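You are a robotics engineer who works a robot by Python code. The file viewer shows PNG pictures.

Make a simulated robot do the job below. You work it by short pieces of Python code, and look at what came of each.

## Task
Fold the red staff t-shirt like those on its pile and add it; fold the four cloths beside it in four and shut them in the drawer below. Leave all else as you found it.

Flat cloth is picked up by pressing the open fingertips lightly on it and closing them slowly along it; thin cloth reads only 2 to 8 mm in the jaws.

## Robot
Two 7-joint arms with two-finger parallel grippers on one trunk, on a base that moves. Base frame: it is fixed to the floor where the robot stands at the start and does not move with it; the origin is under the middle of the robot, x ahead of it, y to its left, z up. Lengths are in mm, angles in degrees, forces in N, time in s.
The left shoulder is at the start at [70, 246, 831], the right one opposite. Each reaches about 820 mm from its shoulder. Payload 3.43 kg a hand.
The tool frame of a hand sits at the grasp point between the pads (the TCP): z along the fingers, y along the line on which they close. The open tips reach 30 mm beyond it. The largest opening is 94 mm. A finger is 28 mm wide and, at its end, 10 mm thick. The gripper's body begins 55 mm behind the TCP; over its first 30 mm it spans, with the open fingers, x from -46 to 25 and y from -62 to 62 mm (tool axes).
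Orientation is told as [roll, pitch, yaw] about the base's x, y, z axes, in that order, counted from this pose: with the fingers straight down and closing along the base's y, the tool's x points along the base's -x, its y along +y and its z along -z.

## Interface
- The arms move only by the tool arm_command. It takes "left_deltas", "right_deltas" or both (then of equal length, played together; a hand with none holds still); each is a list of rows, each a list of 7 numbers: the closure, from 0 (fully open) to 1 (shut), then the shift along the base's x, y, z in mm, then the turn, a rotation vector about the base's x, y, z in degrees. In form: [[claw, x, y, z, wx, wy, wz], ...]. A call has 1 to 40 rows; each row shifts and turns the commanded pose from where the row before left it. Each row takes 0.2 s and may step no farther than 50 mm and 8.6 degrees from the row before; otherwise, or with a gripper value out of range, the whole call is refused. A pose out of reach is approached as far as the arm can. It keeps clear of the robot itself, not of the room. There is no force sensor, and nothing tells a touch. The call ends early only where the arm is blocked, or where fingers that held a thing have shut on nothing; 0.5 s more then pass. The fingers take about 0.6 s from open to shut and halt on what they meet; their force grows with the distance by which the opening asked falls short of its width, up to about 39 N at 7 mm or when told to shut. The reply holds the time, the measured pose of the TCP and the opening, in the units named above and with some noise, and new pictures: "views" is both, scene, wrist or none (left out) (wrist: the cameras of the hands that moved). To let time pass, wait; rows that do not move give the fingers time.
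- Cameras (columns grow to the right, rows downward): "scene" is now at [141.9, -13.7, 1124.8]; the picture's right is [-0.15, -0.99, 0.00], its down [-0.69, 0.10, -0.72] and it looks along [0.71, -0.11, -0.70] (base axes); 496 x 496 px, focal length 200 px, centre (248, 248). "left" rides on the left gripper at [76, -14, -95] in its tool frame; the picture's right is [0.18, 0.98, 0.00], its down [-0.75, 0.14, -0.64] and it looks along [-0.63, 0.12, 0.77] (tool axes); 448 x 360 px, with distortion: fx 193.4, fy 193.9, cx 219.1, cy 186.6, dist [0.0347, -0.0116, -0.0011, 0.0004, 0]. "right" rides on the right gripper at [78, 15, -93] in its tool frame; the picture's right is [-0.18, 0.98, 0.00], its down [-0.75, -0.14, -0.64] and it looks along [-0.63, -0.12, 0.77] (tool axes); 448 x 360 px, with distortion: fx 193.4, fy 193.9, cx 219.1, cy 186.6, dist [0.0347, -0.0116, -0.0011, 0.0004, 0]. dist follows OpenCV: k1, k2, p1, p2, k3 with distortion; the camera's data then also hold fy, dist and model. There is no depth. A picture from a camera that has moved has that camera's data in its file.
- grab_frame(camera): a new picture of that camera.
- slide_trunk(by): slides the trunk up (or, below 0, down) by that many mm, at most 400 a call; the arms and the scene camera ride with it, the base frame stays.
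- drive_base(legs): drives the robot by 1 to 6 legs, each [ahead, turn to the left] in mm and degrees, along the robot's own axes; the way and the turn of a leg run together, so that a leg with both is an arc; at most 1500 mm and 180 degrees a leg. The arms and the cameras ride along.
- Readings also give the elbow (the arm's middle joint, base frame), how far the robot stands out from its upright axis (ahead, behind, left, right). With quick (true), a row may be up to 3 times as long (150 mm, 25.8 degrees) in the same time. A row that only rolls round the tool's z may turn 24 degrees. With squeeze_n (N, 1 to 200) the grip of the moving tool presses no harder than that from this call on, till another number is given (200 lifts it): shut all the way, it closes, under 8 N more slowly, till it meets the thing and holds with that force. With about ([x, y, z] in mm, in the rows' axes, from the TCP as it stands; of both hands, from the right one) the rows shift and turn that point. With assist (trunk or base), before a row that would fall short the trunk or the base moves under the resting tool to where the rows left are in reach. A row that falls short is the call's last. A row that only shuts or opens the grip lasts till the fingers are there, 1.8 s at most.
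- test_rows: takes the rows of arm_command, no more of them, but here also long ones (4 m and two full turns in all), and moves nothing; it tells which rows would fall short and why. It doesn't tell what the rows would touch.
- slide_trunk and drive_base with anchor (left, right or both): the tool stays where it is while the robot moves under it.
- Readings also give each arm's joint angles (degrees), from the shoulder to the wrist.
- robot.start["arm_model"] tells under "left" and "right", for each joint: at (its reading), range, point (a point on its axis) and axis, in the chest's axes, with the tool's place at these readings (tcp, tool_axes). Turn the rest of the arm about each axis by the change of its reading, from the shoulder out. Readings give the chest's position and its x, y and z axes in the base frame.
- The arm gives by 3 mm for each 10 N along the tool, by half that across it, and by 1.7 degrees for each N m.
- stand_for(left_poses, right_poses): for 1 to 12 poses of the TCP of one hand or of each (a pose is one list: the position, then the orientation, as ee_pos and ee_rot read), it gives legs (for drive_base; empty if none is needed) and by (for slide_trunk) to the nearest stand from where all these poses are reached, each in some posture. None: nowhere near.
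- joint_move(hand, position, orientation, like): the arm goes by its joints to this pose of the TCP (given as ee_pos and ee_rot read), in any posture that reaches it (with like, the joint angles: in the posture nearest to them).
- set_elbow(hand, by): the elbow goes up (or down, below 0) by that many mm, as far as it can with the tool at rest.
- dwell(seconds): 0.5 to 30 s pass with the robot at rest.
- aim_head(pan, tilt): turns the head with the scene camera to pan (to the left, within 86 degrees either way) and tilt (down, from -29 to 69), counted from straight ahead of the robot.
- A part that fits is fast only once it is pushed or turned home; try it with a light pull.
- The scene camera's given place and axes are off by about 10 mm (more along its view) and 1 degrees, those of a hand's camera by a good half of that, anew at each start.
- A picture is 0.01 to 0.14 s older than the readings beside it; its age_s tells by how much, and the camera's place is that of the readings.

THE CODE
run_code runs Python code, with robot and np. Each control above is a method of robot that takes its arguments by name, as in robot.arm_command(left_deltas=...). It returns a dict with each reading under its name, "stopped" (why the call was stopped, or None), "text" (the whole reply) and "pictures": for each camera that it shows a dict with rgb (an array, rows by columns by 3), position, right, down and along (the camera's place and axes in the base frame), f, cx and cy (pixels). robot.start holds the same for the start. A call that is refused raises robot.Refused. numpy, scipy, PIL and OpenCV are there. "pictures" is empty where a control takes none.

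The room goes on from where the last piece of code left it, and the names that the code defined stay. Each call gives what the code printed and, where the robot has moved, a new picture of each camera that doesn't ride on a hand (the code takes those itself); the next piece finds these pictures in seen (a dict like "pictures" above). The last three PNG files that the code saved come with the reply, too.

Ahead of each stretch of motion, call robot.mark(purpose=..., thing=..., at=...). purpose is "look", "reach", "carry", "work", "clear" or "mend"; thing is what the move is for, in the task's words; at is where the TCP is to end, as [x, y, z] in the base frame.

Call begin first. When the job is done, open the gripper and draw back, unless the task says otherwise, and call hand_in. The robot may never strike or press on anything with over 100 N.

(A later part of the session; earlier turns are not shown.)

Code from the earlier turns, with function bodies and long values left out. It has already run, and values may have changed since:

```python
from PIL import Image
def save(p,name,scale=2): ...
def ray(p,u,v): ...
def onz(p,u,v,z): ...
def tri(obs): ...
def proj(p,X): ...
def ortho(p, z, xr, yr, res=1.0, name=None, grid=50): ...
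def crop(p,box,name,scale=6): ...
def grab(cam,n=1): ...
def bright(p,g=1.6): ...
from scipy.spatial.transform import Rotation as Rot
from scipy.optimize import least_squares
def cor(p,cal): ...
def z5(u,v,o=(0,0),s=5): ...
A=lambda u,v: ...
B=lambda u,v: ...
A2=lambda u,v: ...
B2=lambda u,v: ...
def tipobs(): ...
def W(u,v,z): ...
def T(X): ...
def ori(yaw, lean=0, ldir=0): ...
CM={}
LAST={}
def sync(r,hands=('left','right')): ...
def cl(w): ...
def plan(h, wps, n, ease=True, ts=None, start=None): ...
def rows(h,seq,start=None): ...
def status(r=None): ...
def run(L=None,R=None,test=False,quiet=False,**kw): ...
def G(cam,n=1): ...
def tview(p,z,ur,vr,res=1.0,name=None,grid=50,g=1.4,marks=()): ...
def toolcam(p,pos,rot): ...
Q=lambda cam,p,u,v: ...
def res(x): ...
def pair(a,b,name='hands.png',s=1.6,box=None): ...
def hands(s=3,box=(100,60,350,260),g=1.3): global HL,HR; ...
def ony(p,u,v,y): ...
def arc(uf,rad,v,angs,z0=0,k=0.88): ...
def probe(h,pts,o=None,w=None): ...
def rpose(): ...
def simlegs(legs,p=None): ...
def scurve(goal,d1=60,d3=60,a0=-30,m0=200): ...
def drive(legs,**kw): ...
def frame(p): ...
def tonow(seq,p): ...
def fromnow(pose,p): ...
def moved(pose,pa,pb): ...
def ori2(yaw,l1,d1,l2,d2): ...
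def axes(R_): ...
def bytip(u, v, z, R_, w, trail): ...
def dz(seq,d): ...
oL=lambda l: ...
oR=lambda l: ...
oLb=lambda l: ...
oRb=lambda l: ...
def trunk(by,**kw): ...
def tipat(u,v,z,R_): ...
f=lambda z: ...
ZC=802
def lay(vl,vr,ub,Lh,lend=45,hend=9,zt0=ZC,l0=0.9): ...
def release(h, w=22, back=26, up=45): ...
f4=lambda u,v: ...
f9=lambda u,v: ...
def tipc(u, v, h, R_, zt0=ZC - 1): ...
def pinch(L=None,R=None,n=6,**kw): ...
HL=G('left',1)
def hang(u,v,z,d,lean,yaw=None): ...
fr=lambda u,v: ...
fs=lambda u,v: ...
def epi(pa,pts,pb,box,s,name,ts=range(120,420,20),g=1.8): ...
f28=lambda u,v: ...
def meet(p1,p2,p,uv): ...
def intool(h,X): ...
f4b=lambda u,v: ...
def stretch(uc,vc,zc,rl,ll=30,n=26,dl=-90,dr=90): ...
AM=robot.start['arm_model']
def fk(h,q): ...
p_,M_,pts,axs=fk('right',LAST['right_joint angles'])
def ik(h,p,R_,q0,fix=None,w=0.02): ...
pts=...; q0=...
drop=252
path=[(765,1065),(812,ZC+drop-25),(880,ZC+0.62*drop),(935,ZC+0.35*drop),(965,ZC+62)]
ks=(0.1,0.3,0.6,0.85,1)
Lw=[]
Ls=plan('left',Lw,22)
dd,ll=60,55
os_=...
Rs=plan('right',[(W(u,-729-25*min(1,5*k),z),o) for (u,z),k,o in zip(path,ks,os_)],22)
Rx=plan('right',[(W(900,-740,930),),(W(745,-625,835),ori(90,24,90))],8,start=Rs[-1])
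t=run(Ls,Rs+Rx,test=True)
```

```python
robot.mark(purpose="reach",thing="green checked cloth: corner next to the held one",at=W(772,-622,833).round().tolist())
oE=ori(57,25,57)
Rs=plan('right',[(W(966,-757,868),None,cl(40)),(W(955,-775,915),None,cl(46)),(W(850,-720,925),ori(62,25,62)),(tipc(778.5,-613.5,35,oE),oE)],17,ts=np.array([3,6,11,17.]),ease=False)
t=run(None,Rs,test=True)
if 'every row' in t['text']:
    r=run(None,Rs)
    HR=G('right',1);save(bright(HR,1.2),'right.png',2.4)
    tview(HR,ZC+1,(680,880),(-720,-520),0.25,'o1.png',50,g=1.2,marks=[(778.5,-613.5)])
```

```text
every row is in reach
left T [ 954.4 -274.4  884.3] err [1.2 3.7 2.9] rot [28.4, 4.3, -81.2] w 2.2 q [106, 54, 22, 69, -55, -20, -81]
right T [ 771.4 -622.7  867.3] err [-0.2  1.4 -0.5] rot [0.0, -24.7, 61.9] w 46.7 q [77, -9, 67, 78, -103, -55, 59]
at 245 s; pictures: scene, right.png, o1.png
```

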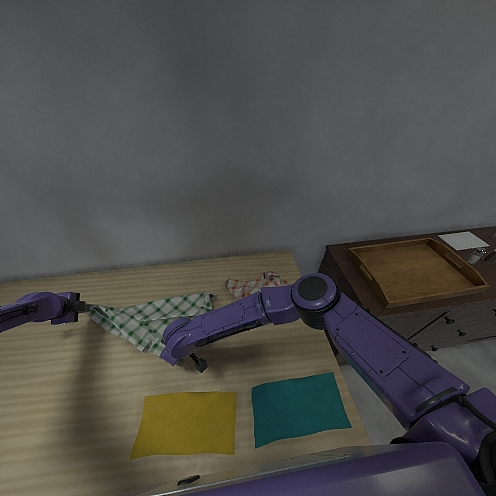

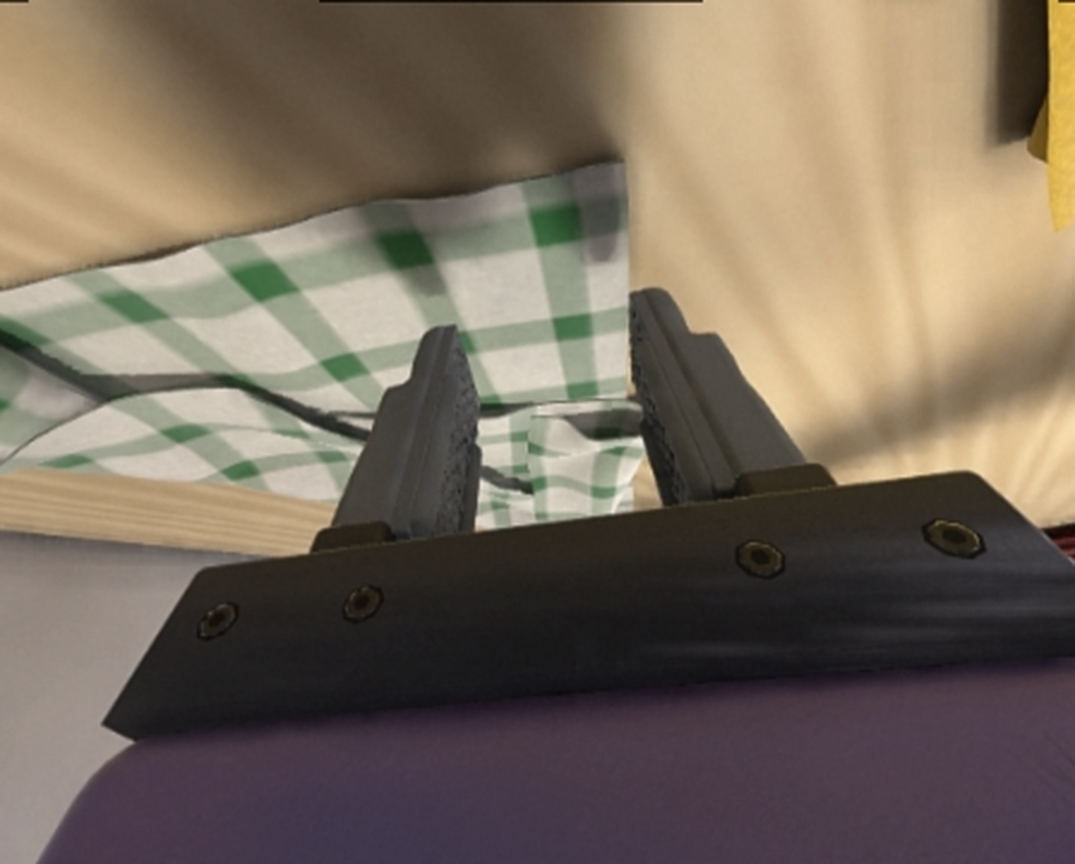

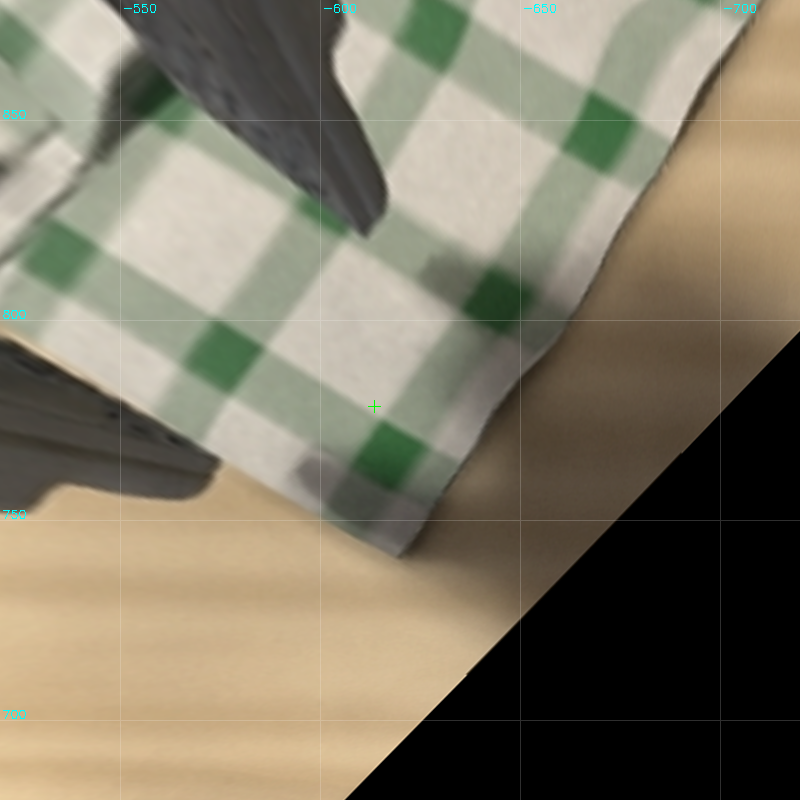

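```python
r=run(None,plan('right',[(tipc(777,-613.5,7,oE),),(tipc(777,-613.5,-2,oE),)],5,ts=np.array([3,5.]),ease=False))
r=pinch(None,(0,0.5),n=7)
HR=G('right',1);crop(bright(HR,1.3),(100,40,380,260),'c1.png',4)
```

```text
left T [ 953.8 -275.   884.9] err [0.6 3.2 3.5] rot [28.5, 4.3, -81.2] w 2.2 q [106, 54, 22, 69, -55, -20, -81]
right T [ 770.3 -623.1  834.4] err [0.2 1.1 3.6] rot [-0.2, -25.2, 61.6] w 45.4 q [74, -11, 63, 74, -106, -51, 58]
left T [ 953.9 -275.   885.1] err [0.7 3.2 3.7] rot [28.5, 4.3, -81.2] w 2.2 q [105, 54, 22, 68, -55, -20, -81]
right T [ 770.6 -622.5  834.4] err [0.5 1.2 3.5] rot [-0.2, -25.0, 61.8] w 2.6 q [73, -11, 64, 73, -106, -52, 58]
at 251 s; pictures: scene, c1.png
```

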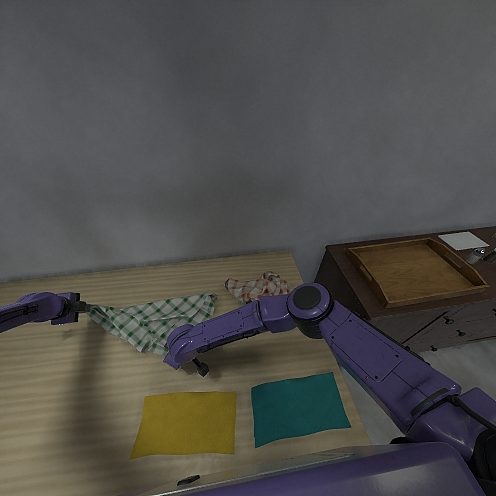

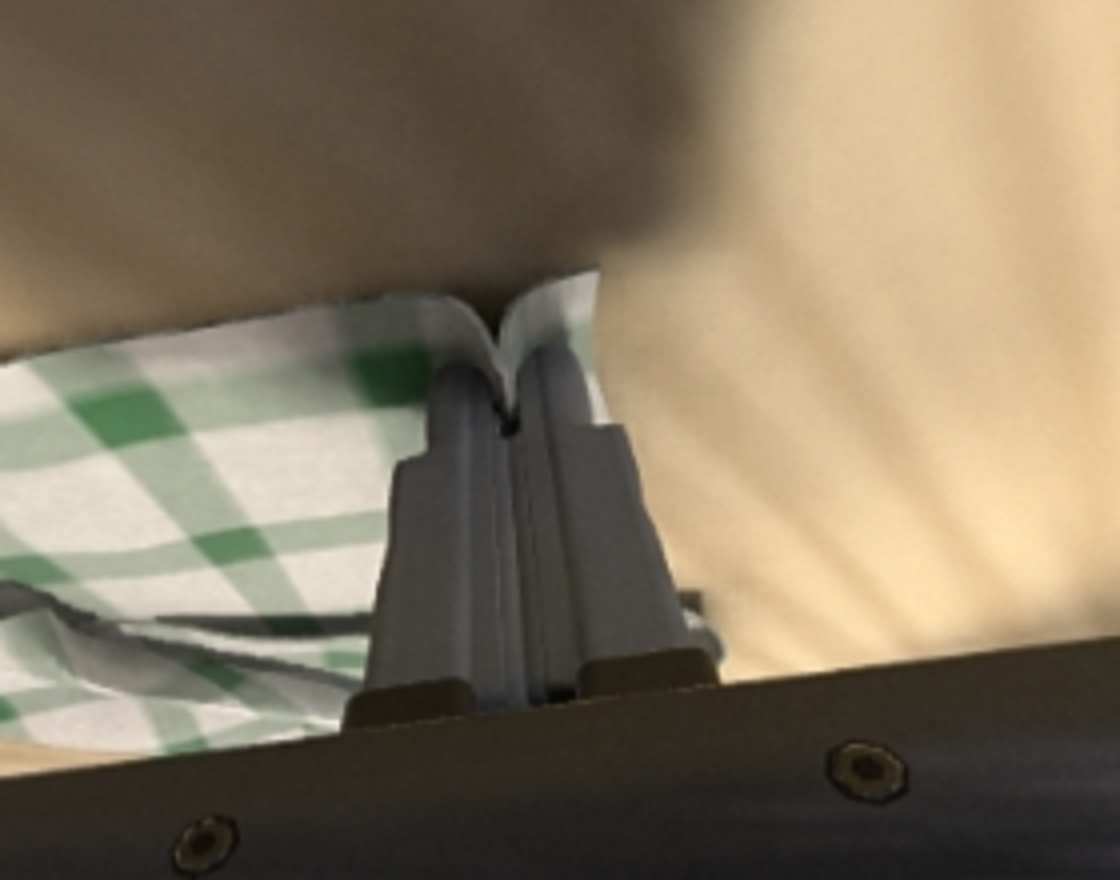

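```python
robot.mark(purpose="work",thing="green checked cloth: spread it flat",at=W(740,-750,1160).round().tolist())
Lw=[tipat(940,-290,930,ori2(-90,16,15,0,0)),tipat(850,-330,1060,ori2(-90,8,15,0,0)),tipat(745,-358,1140,ori(-90,0,0))]
Rw=[tipat(775,-635,890,ori(63,25,63)),tipat(760,-700,1040,ori(78,25,78)),tipat(745,-742,1143,ori(90,25,90))]
ts=np.array([1,2.2,3.3])
Ls=plan('left',Lw,20,ts=ts);Rs=plan('right',Rw,20,ts=ts)
tp=lambda s:s[0]+30*axes(s[1])[:,2]
print([round(np.linalg.norm(tp(a)-tp(b))) for a,b in zip(Ls,Rs)])
t=run(Ls,Rs,test=True)
if 'every row' in t['text']:
    r=run(Ls,Rs)
    hands(s=1.6,box=None)
    S=G('scene',2);crop(bright(S,1.7),(0,220,300,460),'c1.png',4)
```

```text
[390, 389, 389, 388, 387, 386, 385, 384, 383, 382, 382, 382, 381, 381, 381, 381, 382, 383, 383, 384]
every row is in reach
left T [ 746.1 -354.5 1172.9] err [1.1 3.5 2.9] rot [5.3, -0.5, -82.2] w 2.2 q [170, 2, -39, 116, 27, -60, -115]
right T [ 745.1 -754.  1169.2] err [ 0.1  0.7 -1. ] rot [-0.3, -25.0, 94.5] w 2.6 q [105, 26, 91, 112, -51, -79, 19]
at 256 s; pictures: scene, hands.png, c1.png
```

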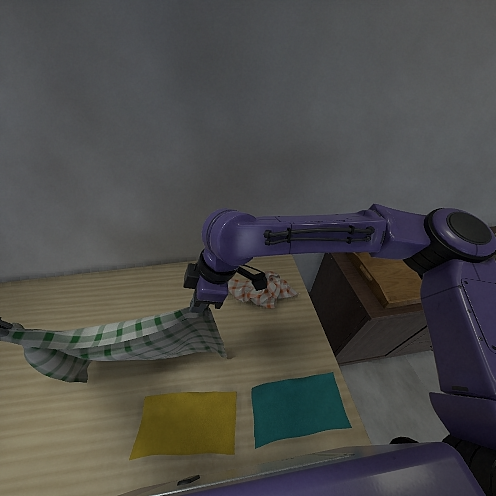

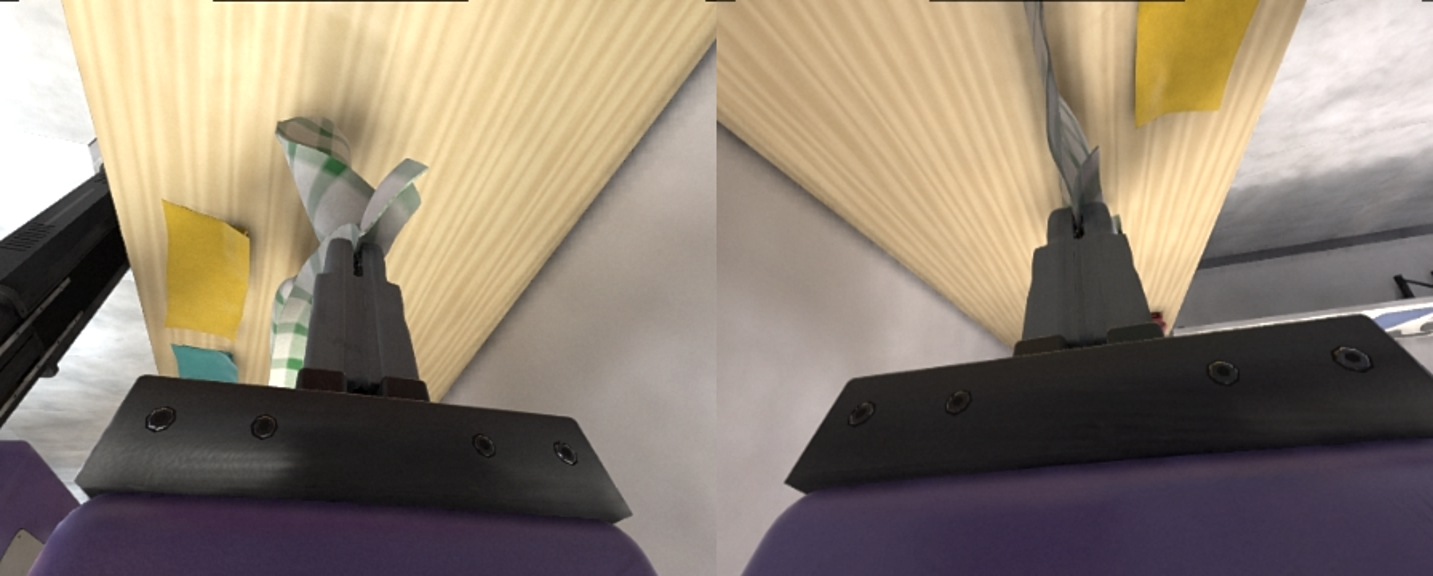

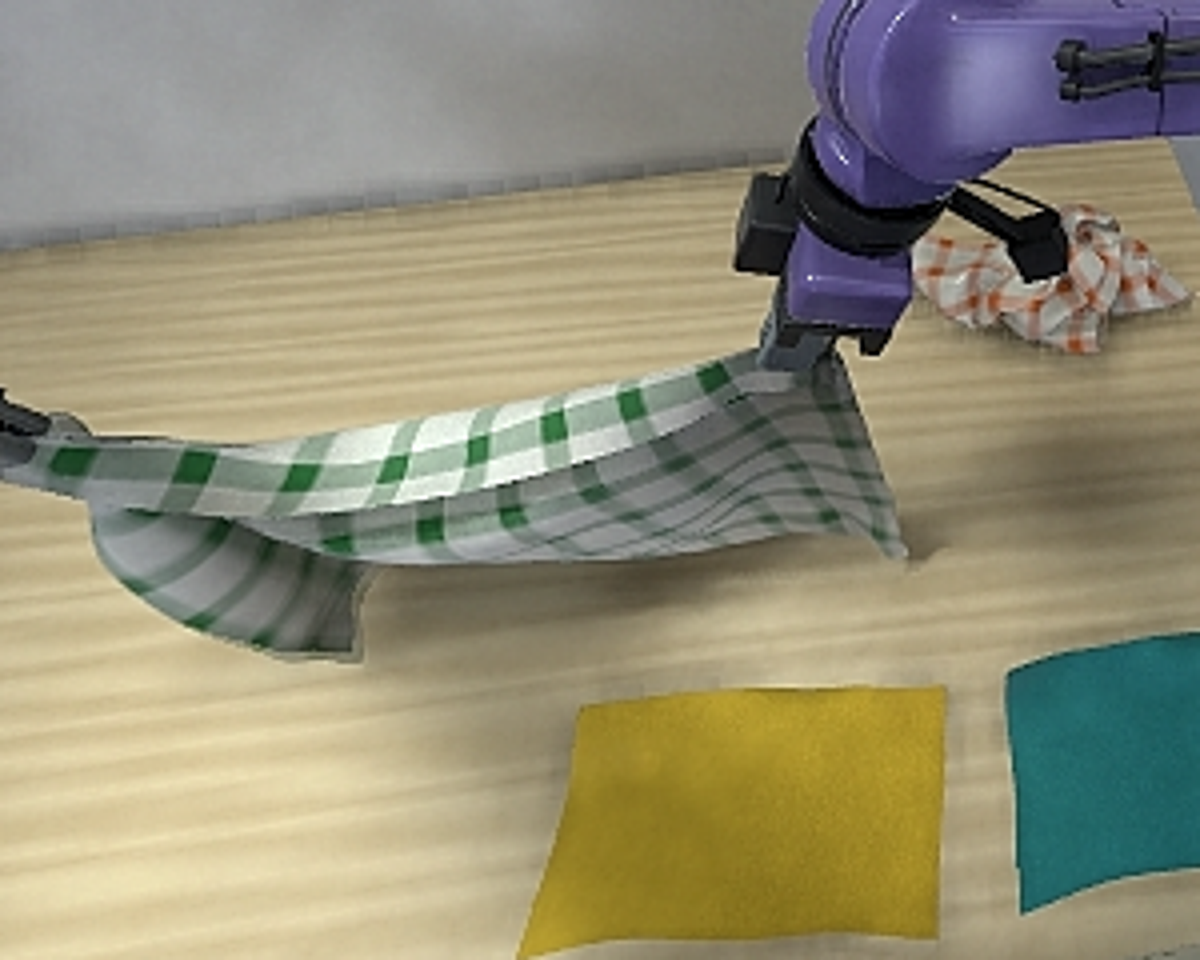

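```python
sync(LAST,('left',))
Ls=plan('left',[tipat(790,-345,1145,ori(-90,12,0))],8)
Rs=plan('right',[tipat(790,-742,1148,ori(90,25,90))],8)
t=run(Ls,Rs,test=True)
if 'every row' in t['text']:
    r=run(Ls,Rs)
    S=G('scene',2)
    hands(s=1.6,box=None)
    S=G('scene',2);crop(bright(S,1.7),(0,220,300,460),'c1.png',4)
```

```text
every row is in reach
left T [ 784.3 -344.2 1174.1] err [ 0.5  0.8 -0.2] rot [11.5, 0.0, -85.2] w 2.2 q [162, -2, -42, 112, 43, -58, -130]
right T [ 790.8 -754.1 1173.5] err [ 0.8  0.6 -1.7] rot [-0.2, -25.0, 94.4] w 2.6 q [103, 24, 92, 103, -49, -82, 13]
at 261 s; pictures: scene, hands.png, c1.png
```

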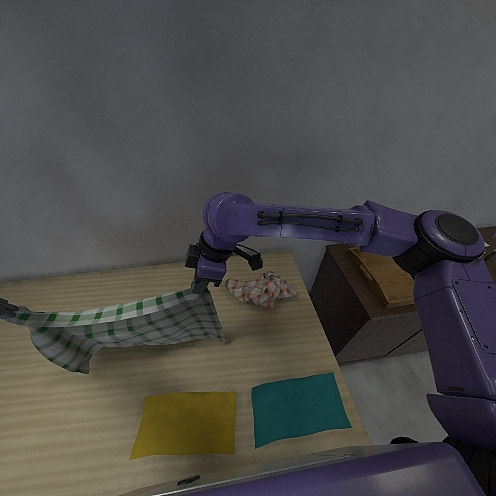

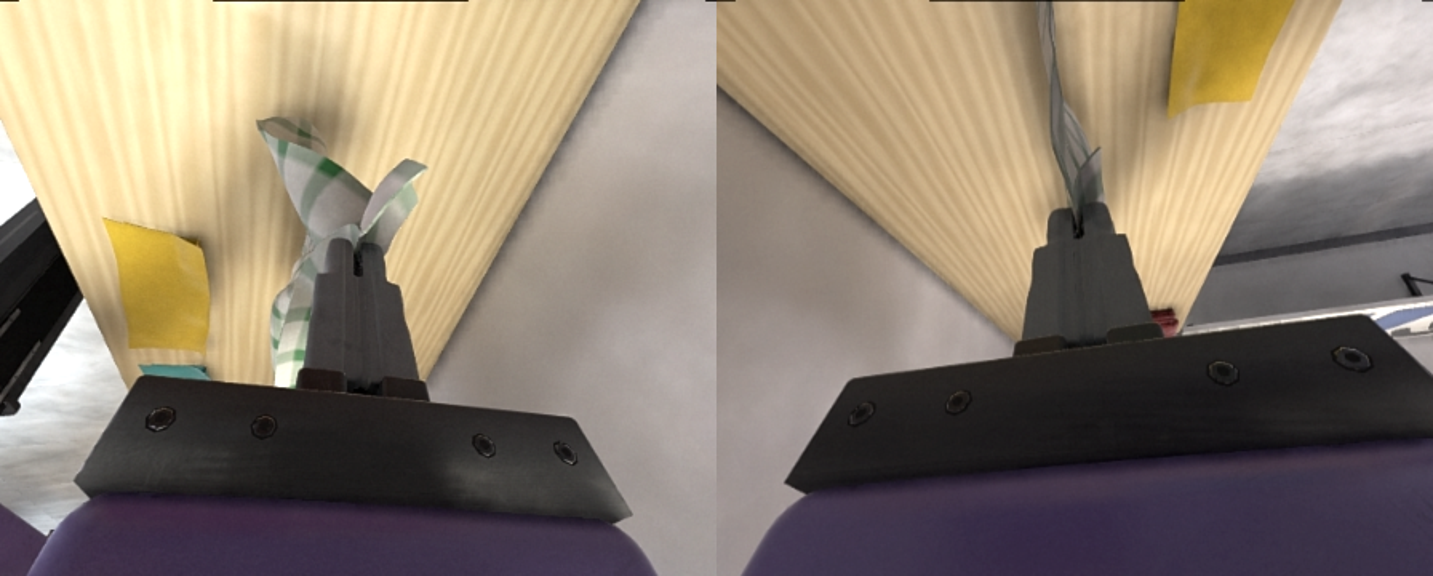

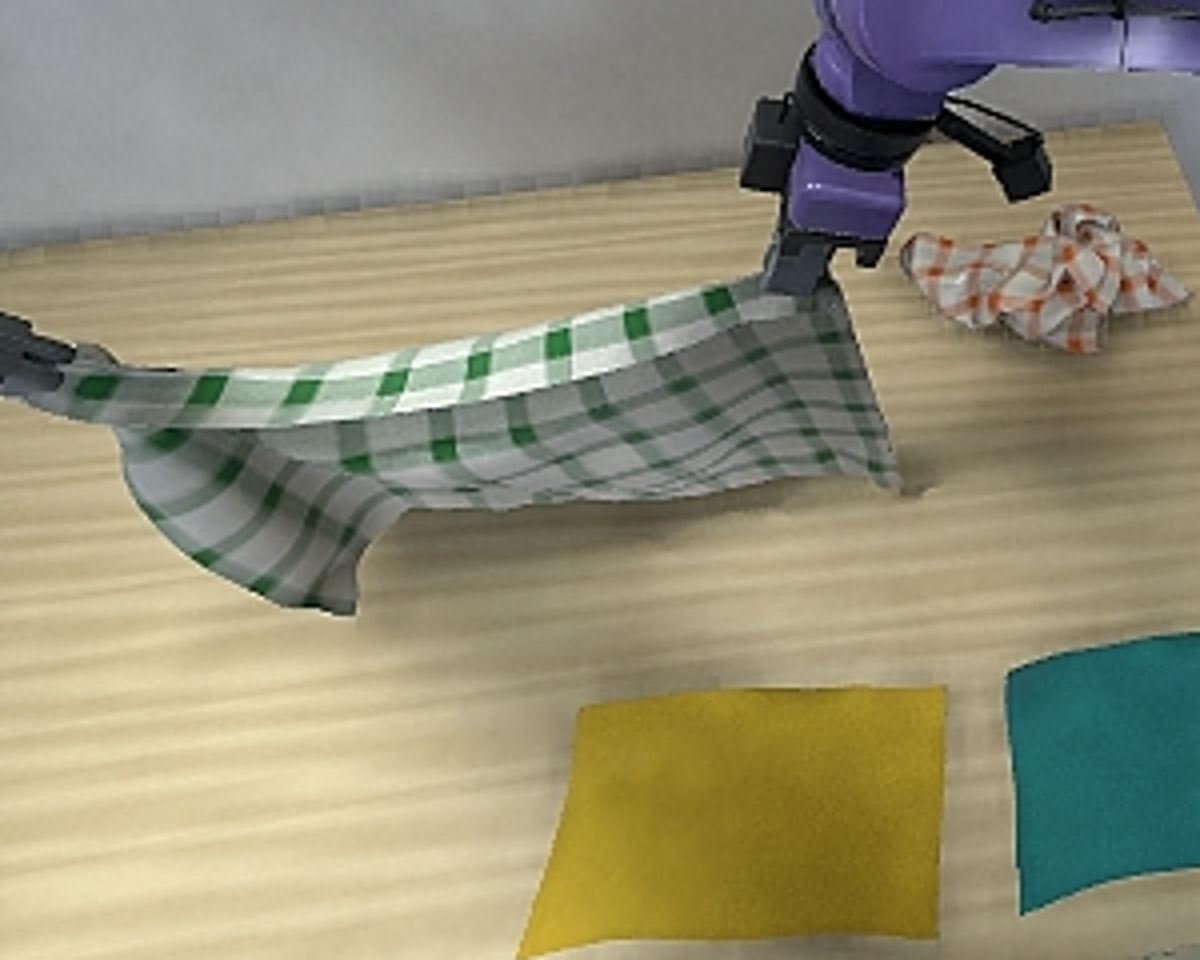

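```python
Ls=plan('left',[tipat(900,-334,1150,ori(-90,16,0))],9)
Rs=plan('right',[tipat(900,-742,1153,ori2(90,6,0,25,90))],9)
t=run(Ls,Rs,test=True)
if 'every row' in t['text']:
    r=run(Ls,Rs)
    S=G('scene',2)
    hands(s=1.6,box=None)
    S=G('scene',2);crop(bright(S,1.7),(0,200,300,440),'c1.png',4)
```

```text
every row is in reach
left T [ 892.5 -333.8 1179.1] err [0.7 0.2 0.3] rot [15.6, -0.2, -85.3] w 2.2 q [150, 5, -37, 90, 46, -61, -122]
right T [ 897.7 -753.5 1178.3] err [ 0.5  1.2 -1.7] rot [-6.8, -24.7, 97.6] w 2.6 q [101, 17, 92, 82, -50, -85, -2]
at 265 s; pictures: scene, hands.png, c1.png
```

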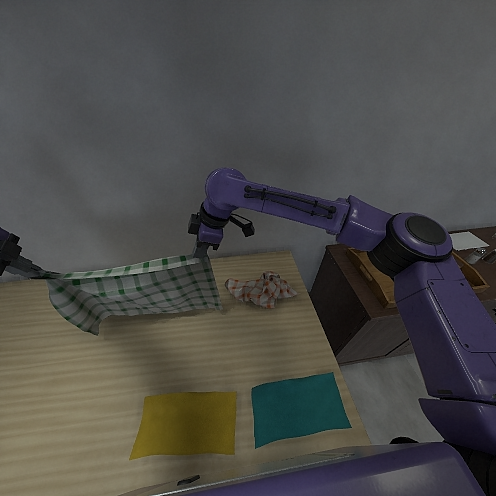

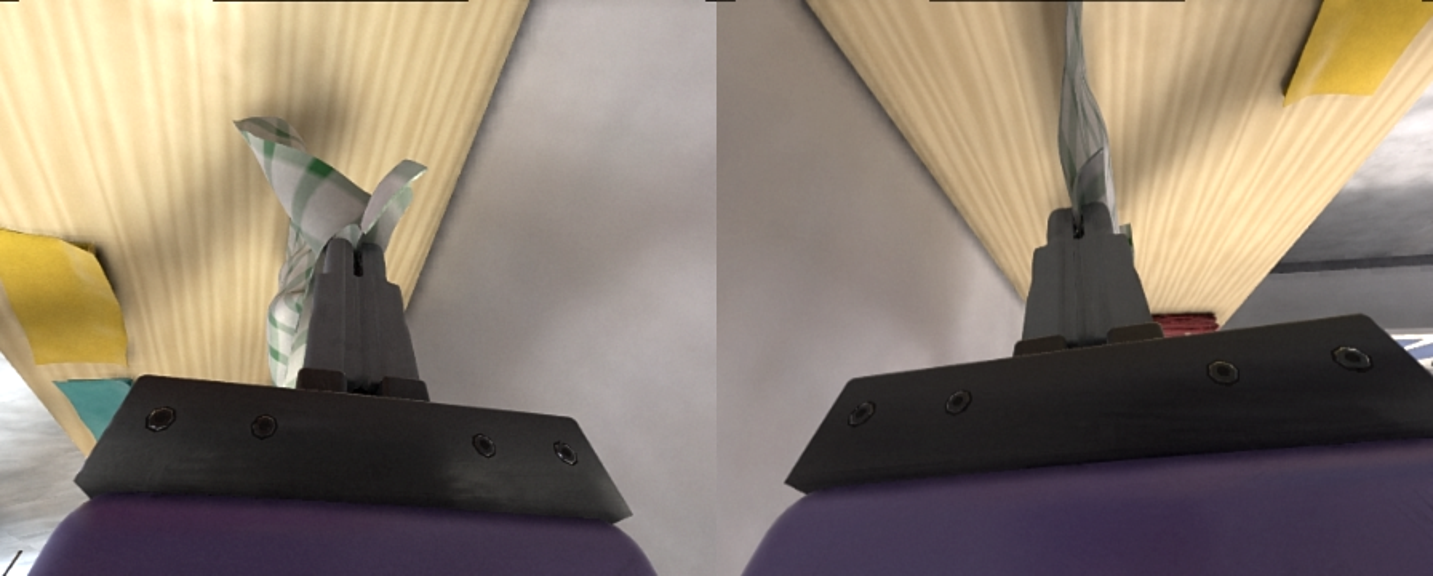

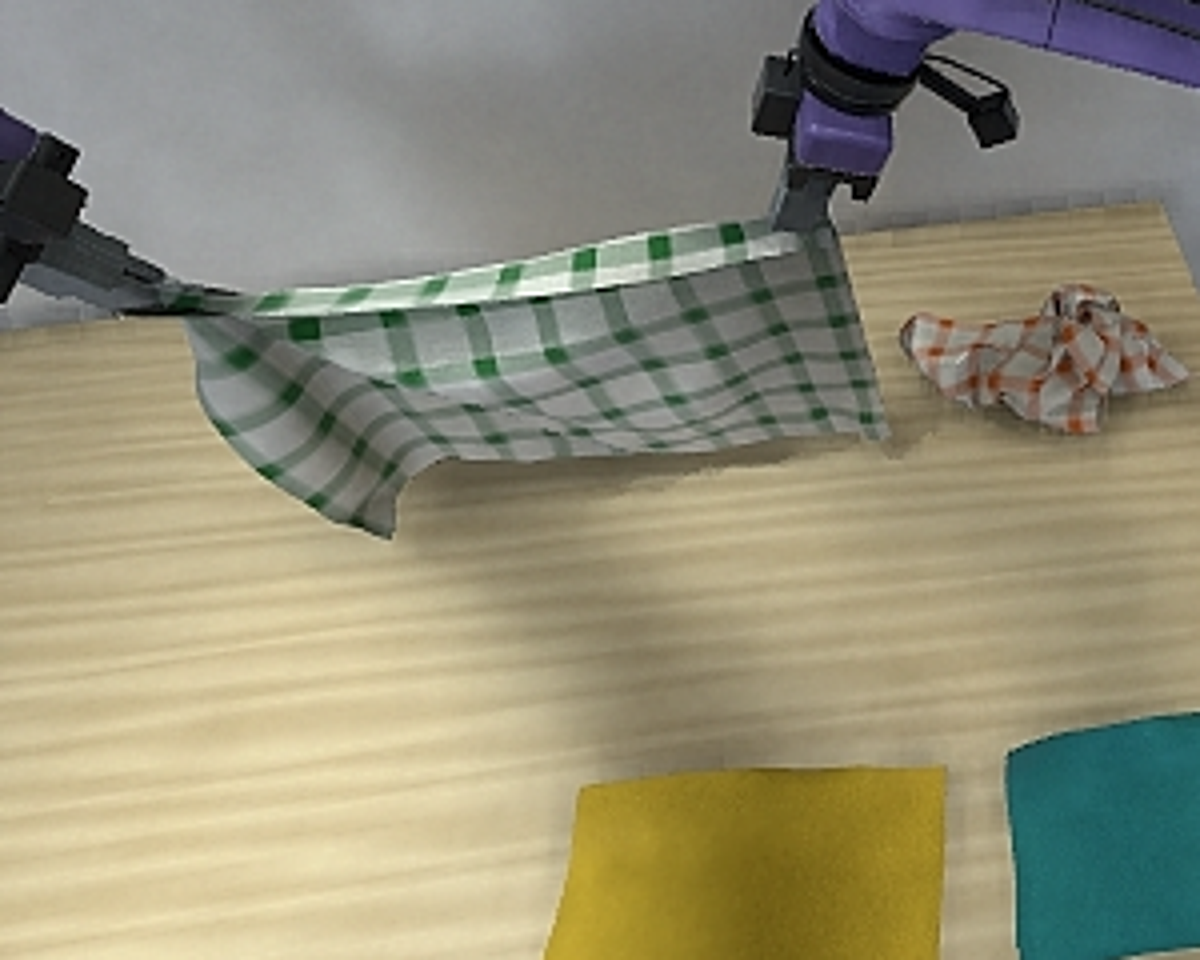

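```python
def onu(p,uv,u):
    o,d=ray(p,*uv);o=T(o);d=T(d);return (o+d*(u-o[0])/d[0]).round()
f4s=lambda u,v:z5(u,v,(0,200),4)
print(onu(S,f4s(886,437),895),onu(S,f4s(600,455),895),onu(S,f4s(440,460),895))
X,e=tri([(S,)+f4s(392,540),(HL,)+z5(234,122,s=1.6)]);print('left bottom corner',T(X).round(),e)
X,e=tri([(S,)+f4s(238,357),(HL,)+z5(325,168,s=1.6)]);print('sq',T(X).round(),e)
crop(bright(HL,1.2),(130,60,290,190),'c2.png',7)
```

```text
[ 895. -774.  857.] [ 895. -528.  894.] [ 895. -409.  920.]
left bottom corner [ 855. -350.  860.] [6.7, 6.7]
sq [ 912. -324. 1055.] [6.4, 6.4]
at 265 s; pictures: c2.png
```

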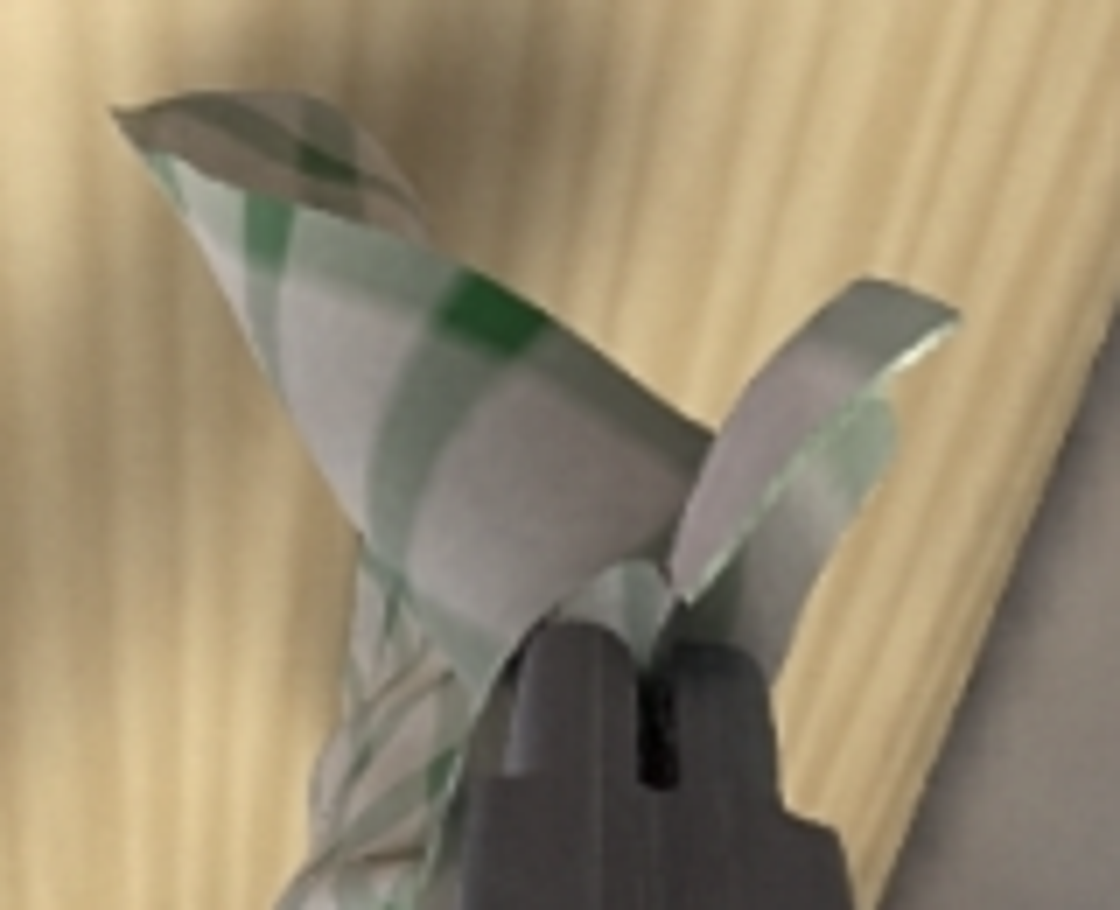

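```python
pth=[(1018,1105,55,20),(990,1068,52,19),(910,998,33,14),(835,920,12,8),(775,850,2,3),(740,809,0,0)]
Lw=[tipat(u,-336+dv,z,ori(-90,l,0)) for u,z,dv,l in pth]
Rw=[tipat(u,-742+dv,z+4,ori2(90,l,0,25,90)) for u,z,dv,l in pth]
Ls=plan('left',Lw[:1],7);Rs=plan('right',Rw[:1],7)
Ls+=plan('left',Lw[1:],20,start=Ls[-1]);Rs+=plan('right',Rw[1:],20,start=Rs[-1])
t=run(Ls,Rs,test=True)
if 'every row' in t['text']:
    r=run(Ls,Rs)
    hands(s=1.6,box=None)
    S=G('scene',2);tview(S,ZC+3,(600,1120),(-850,-230),0.55,'o1.png',50,g=1.6)
```

```text
every row is in reach
left T [ 740.8 -335.4  841.1] err [0.8 0.6 2.1] rot [-0.1, -0.2, -85.2] w 2.2 q [117, 24, -24, 101, 44, -21, -154]
right T [ 740.  -753.9  839.2] err [ 0.   0.8 -1. ] rot [0.0, -24.9, 94.7] w 2.6 q [72, 19, 69, 99, -98, -50, 9]
at 271 s; pictures: scene, hands.png, o1.png
```

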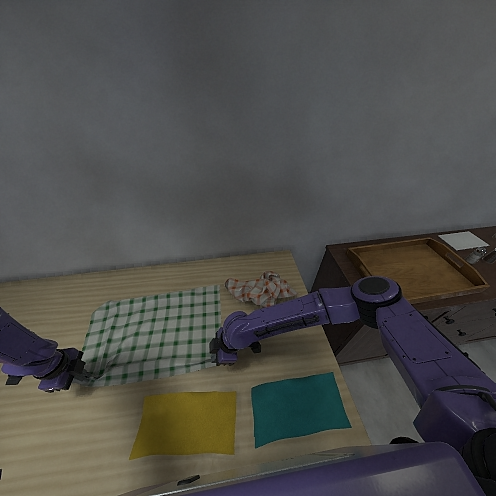

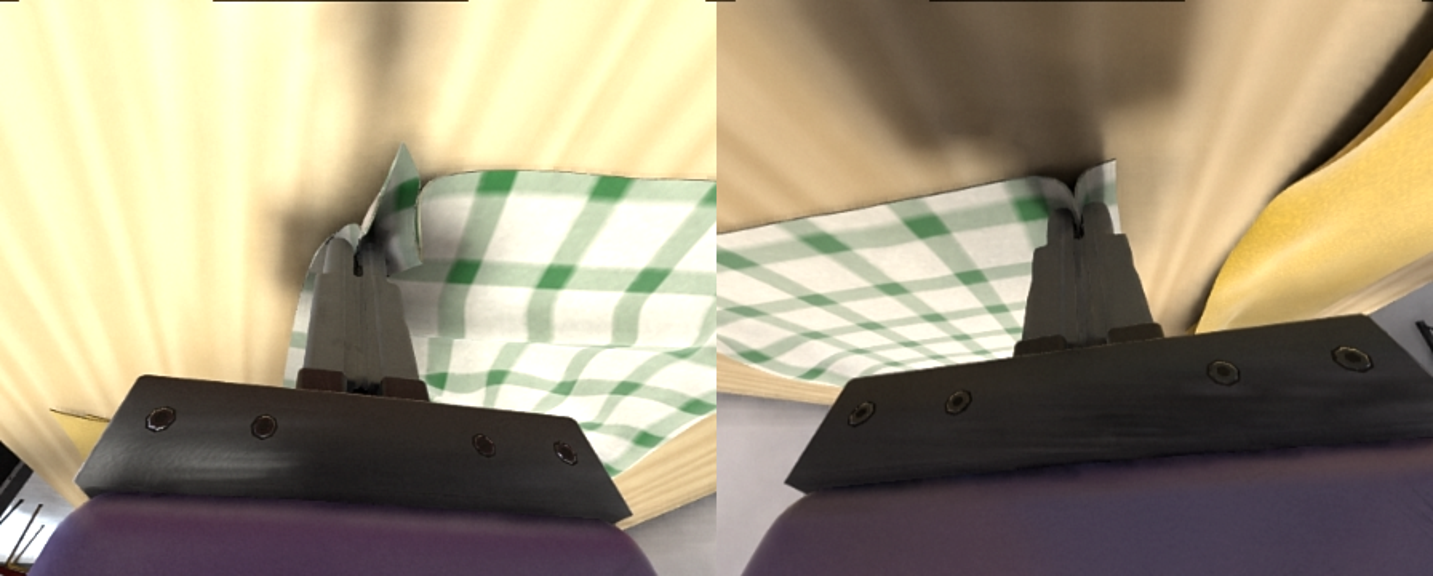

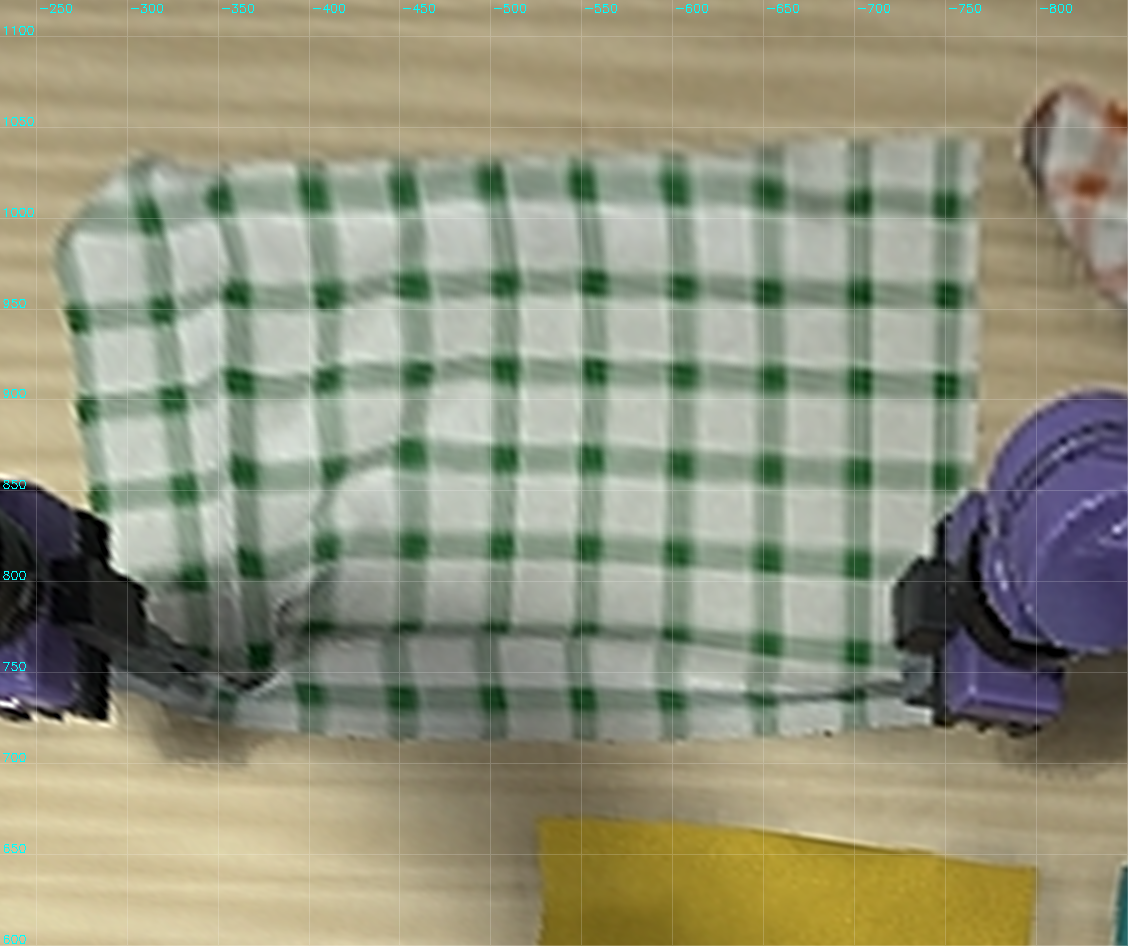

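```python
robot.mark(purpose="clear",thing="green checked cloth",at=W(745,-310,930).round().tolist())
Ls=plan('left',[(W(730,-335,839),None,cl(26)),(W(728,-333,870),None,cl(40)),(W(745,-300,935),None,cl(50))],9,ts=np.array([3,5,9.]),ease=False)
t=run(Ls,test=True)
if 'every row' in t['text']:
    r=run(Ls)
    HL=G('left',2);save(bright(HL,1.0),'left.png',2.6)
    S=G('scene',3);tview(S,ZC+3,(640,1100),(-620,-180),0.45,'o1.png',50,g=1.6)
```

```text
every row is in reach
left T [ 745.  -299.6  935.2] err [-0.   0.4  0.2] rot [-0.6, -0.1, -85.1] w 50.2 q [131, 21, -35, 104, 37, -34, -144]
right T [ 740.3 -753.7  839. ] err [ 0.3  1.  -1.2] rot [-0.1, -24.9, 94.6] w 2.6 q [71, 19, 69, 99, -98, -50, 9]
at 274 s; pictures: scene, left.png, o1.png
```

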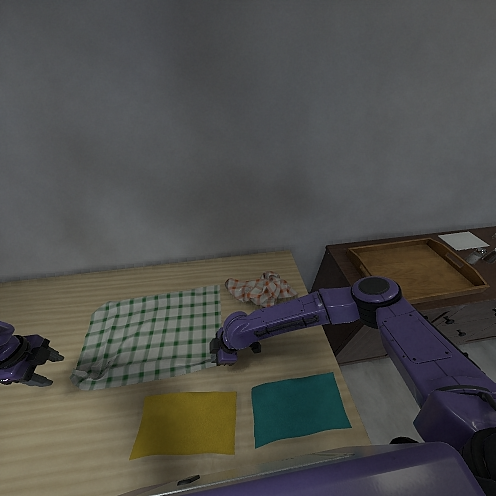

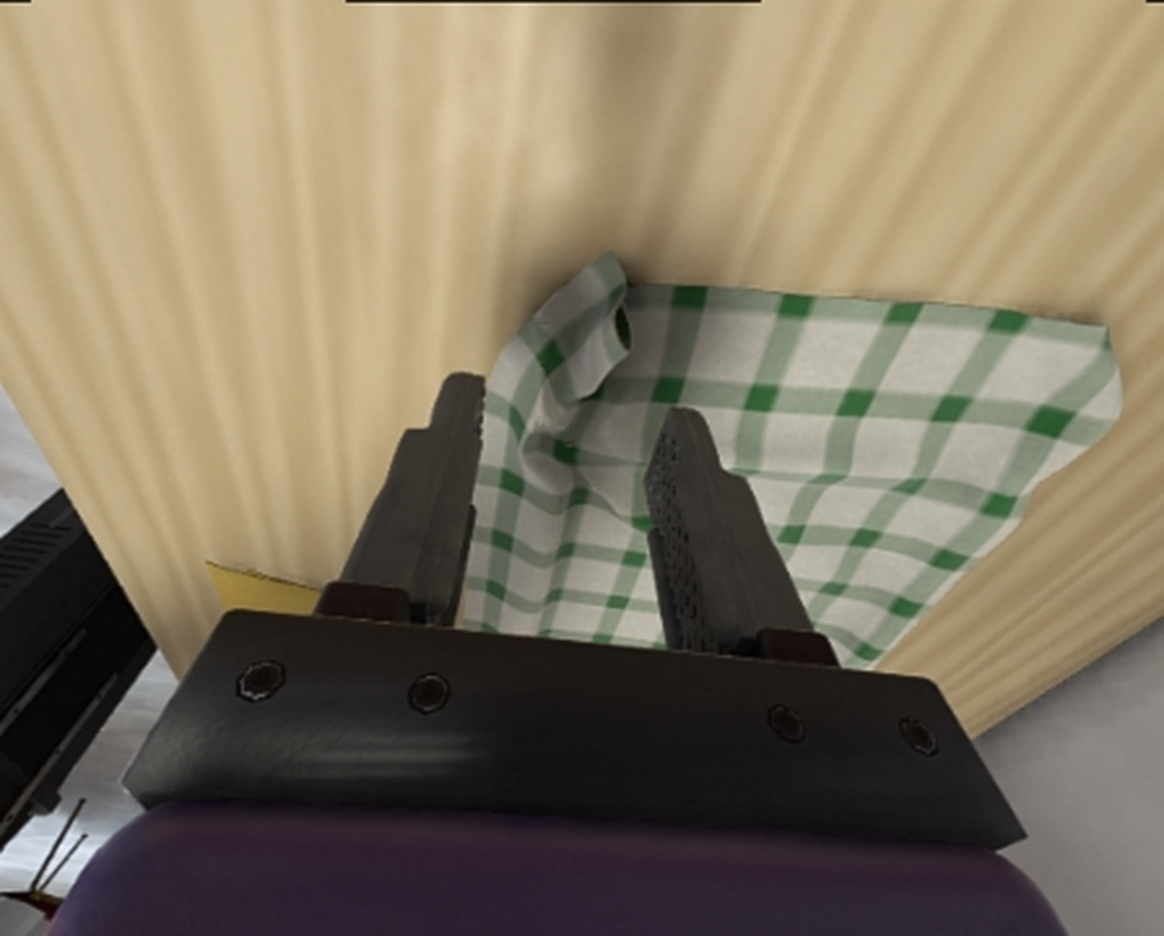

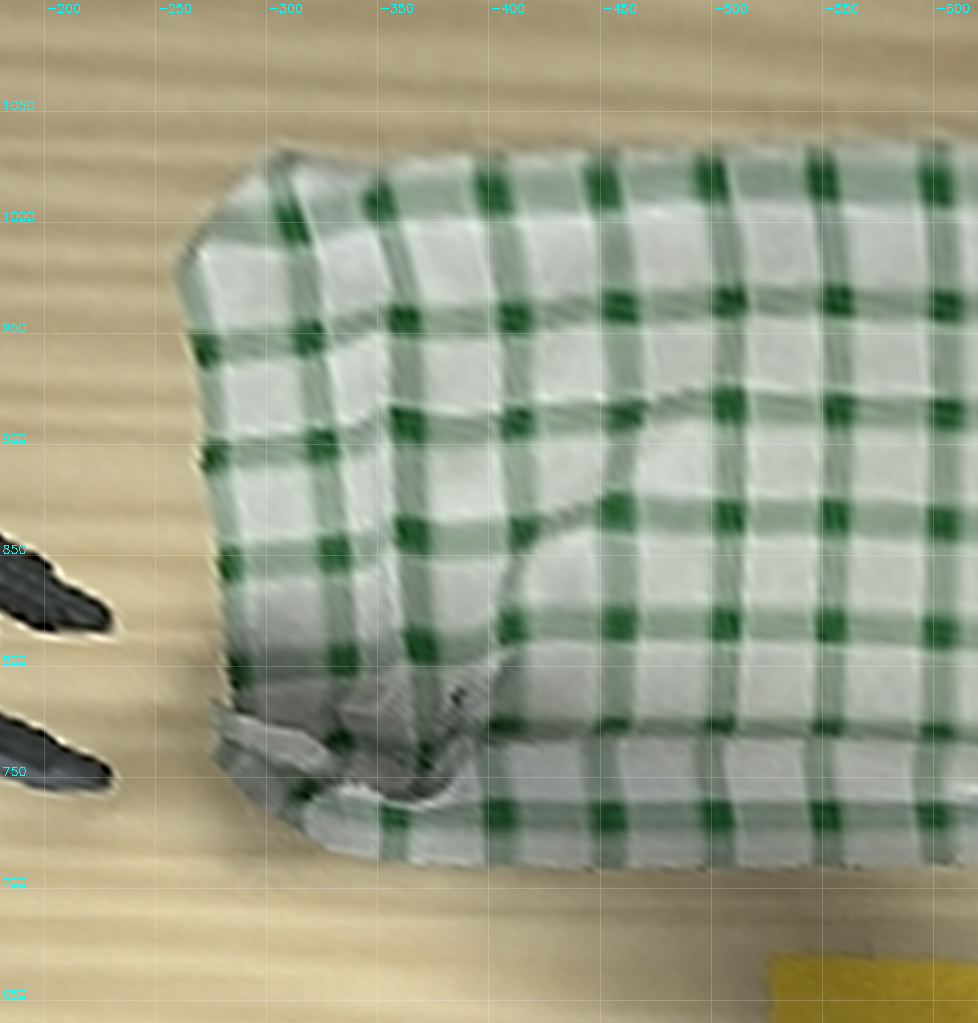

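```python
robot.mark(purpose="clear",thing="green checked cloth",at=W(735,-754,880).round().tolist())
Rs=plan('right',[(W(740,-754,834),None,1.0),(W(721,-754,834),None,cl(44)),(W(724,-756,880),None,cl(48))],8,ts=np.array([1,5,8.]),ease=False)
r=run(None,Rs)
robot.mark(purpose="reach",thing="green checked cloth: middle of the short edges",at=W(864,-745,832).round().tolist())
Ls=plan('left',[(W(851,-303,880),ori(-90),cl(48))],10)
Rs=plan('right',[(W(790,-752,895),ori(90,14,90)),(W(864,-746,880),ori(90,4,90),cl(48))],10)
L2=plan('left',[(W(851,-305,831),),(W(860,-290,1030),ori(-90,15,0)),(W(700,-290,835),ori(-90,32,0))],10,start=Ls[-1])
R2=plan('right',[(W(864,-745,831),),(W(860,-750,1030),ori(90,15,0)),(W(700,-750,835),ori(90,32,0))],10,start=Rs[-1])
t=run(Ls+L2,Rs+R2,test=True)
if 'every row' in t['text']:
    r=run(Ls,Rs)
    hands(s=1.6,box=None,g=1.0)
    S=G('scene',3);tview(S,ZC+3,(600,1120),(-850,-230),0.55,'o1.png',50,g=1.6)
    a=tview(HL,ZC+1,(740,960),(-420,-220),0.35,g=1.0);b=tview(HR,ZC+1,(740,960),(-830,-630),0.35,g=1.0)
    Image.fromarray(np.hstack([a,b])).save('o2.png')
```

```text
left T [ 745.1 -299.4  935. ] err [0.1 0.6 0. ] rot [-0.6, -0.1, -85.2] w 50.2 q [131, 21, -35, 104, 37, -34, -144]
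right T [ 723.8 -754.9  879.4] err [-0.2  1.1 -0.6] rot [-0.3, -25.0, 94.8] w 48.3 q [76, 21, 70, 107, -98, -53, 16]
every row is in reach
left T [ 851.1 -302.2  880.2] err [0.1 0.8 0.2] rot [-0.2, -0.2, -85.2] w 47.4 q [110, 19, -26, 76, 42, -44, -129]
right T [ 863.7 -745.   879.5] err [-0.3  1.  -0.5] rot [-0.1, -4.0, 94.4] w 48.3 q [79, -1, 72, 65, -69, -78, -1]
at 279 s; pictures: scene, hands.png, o1.png, o2.png
```

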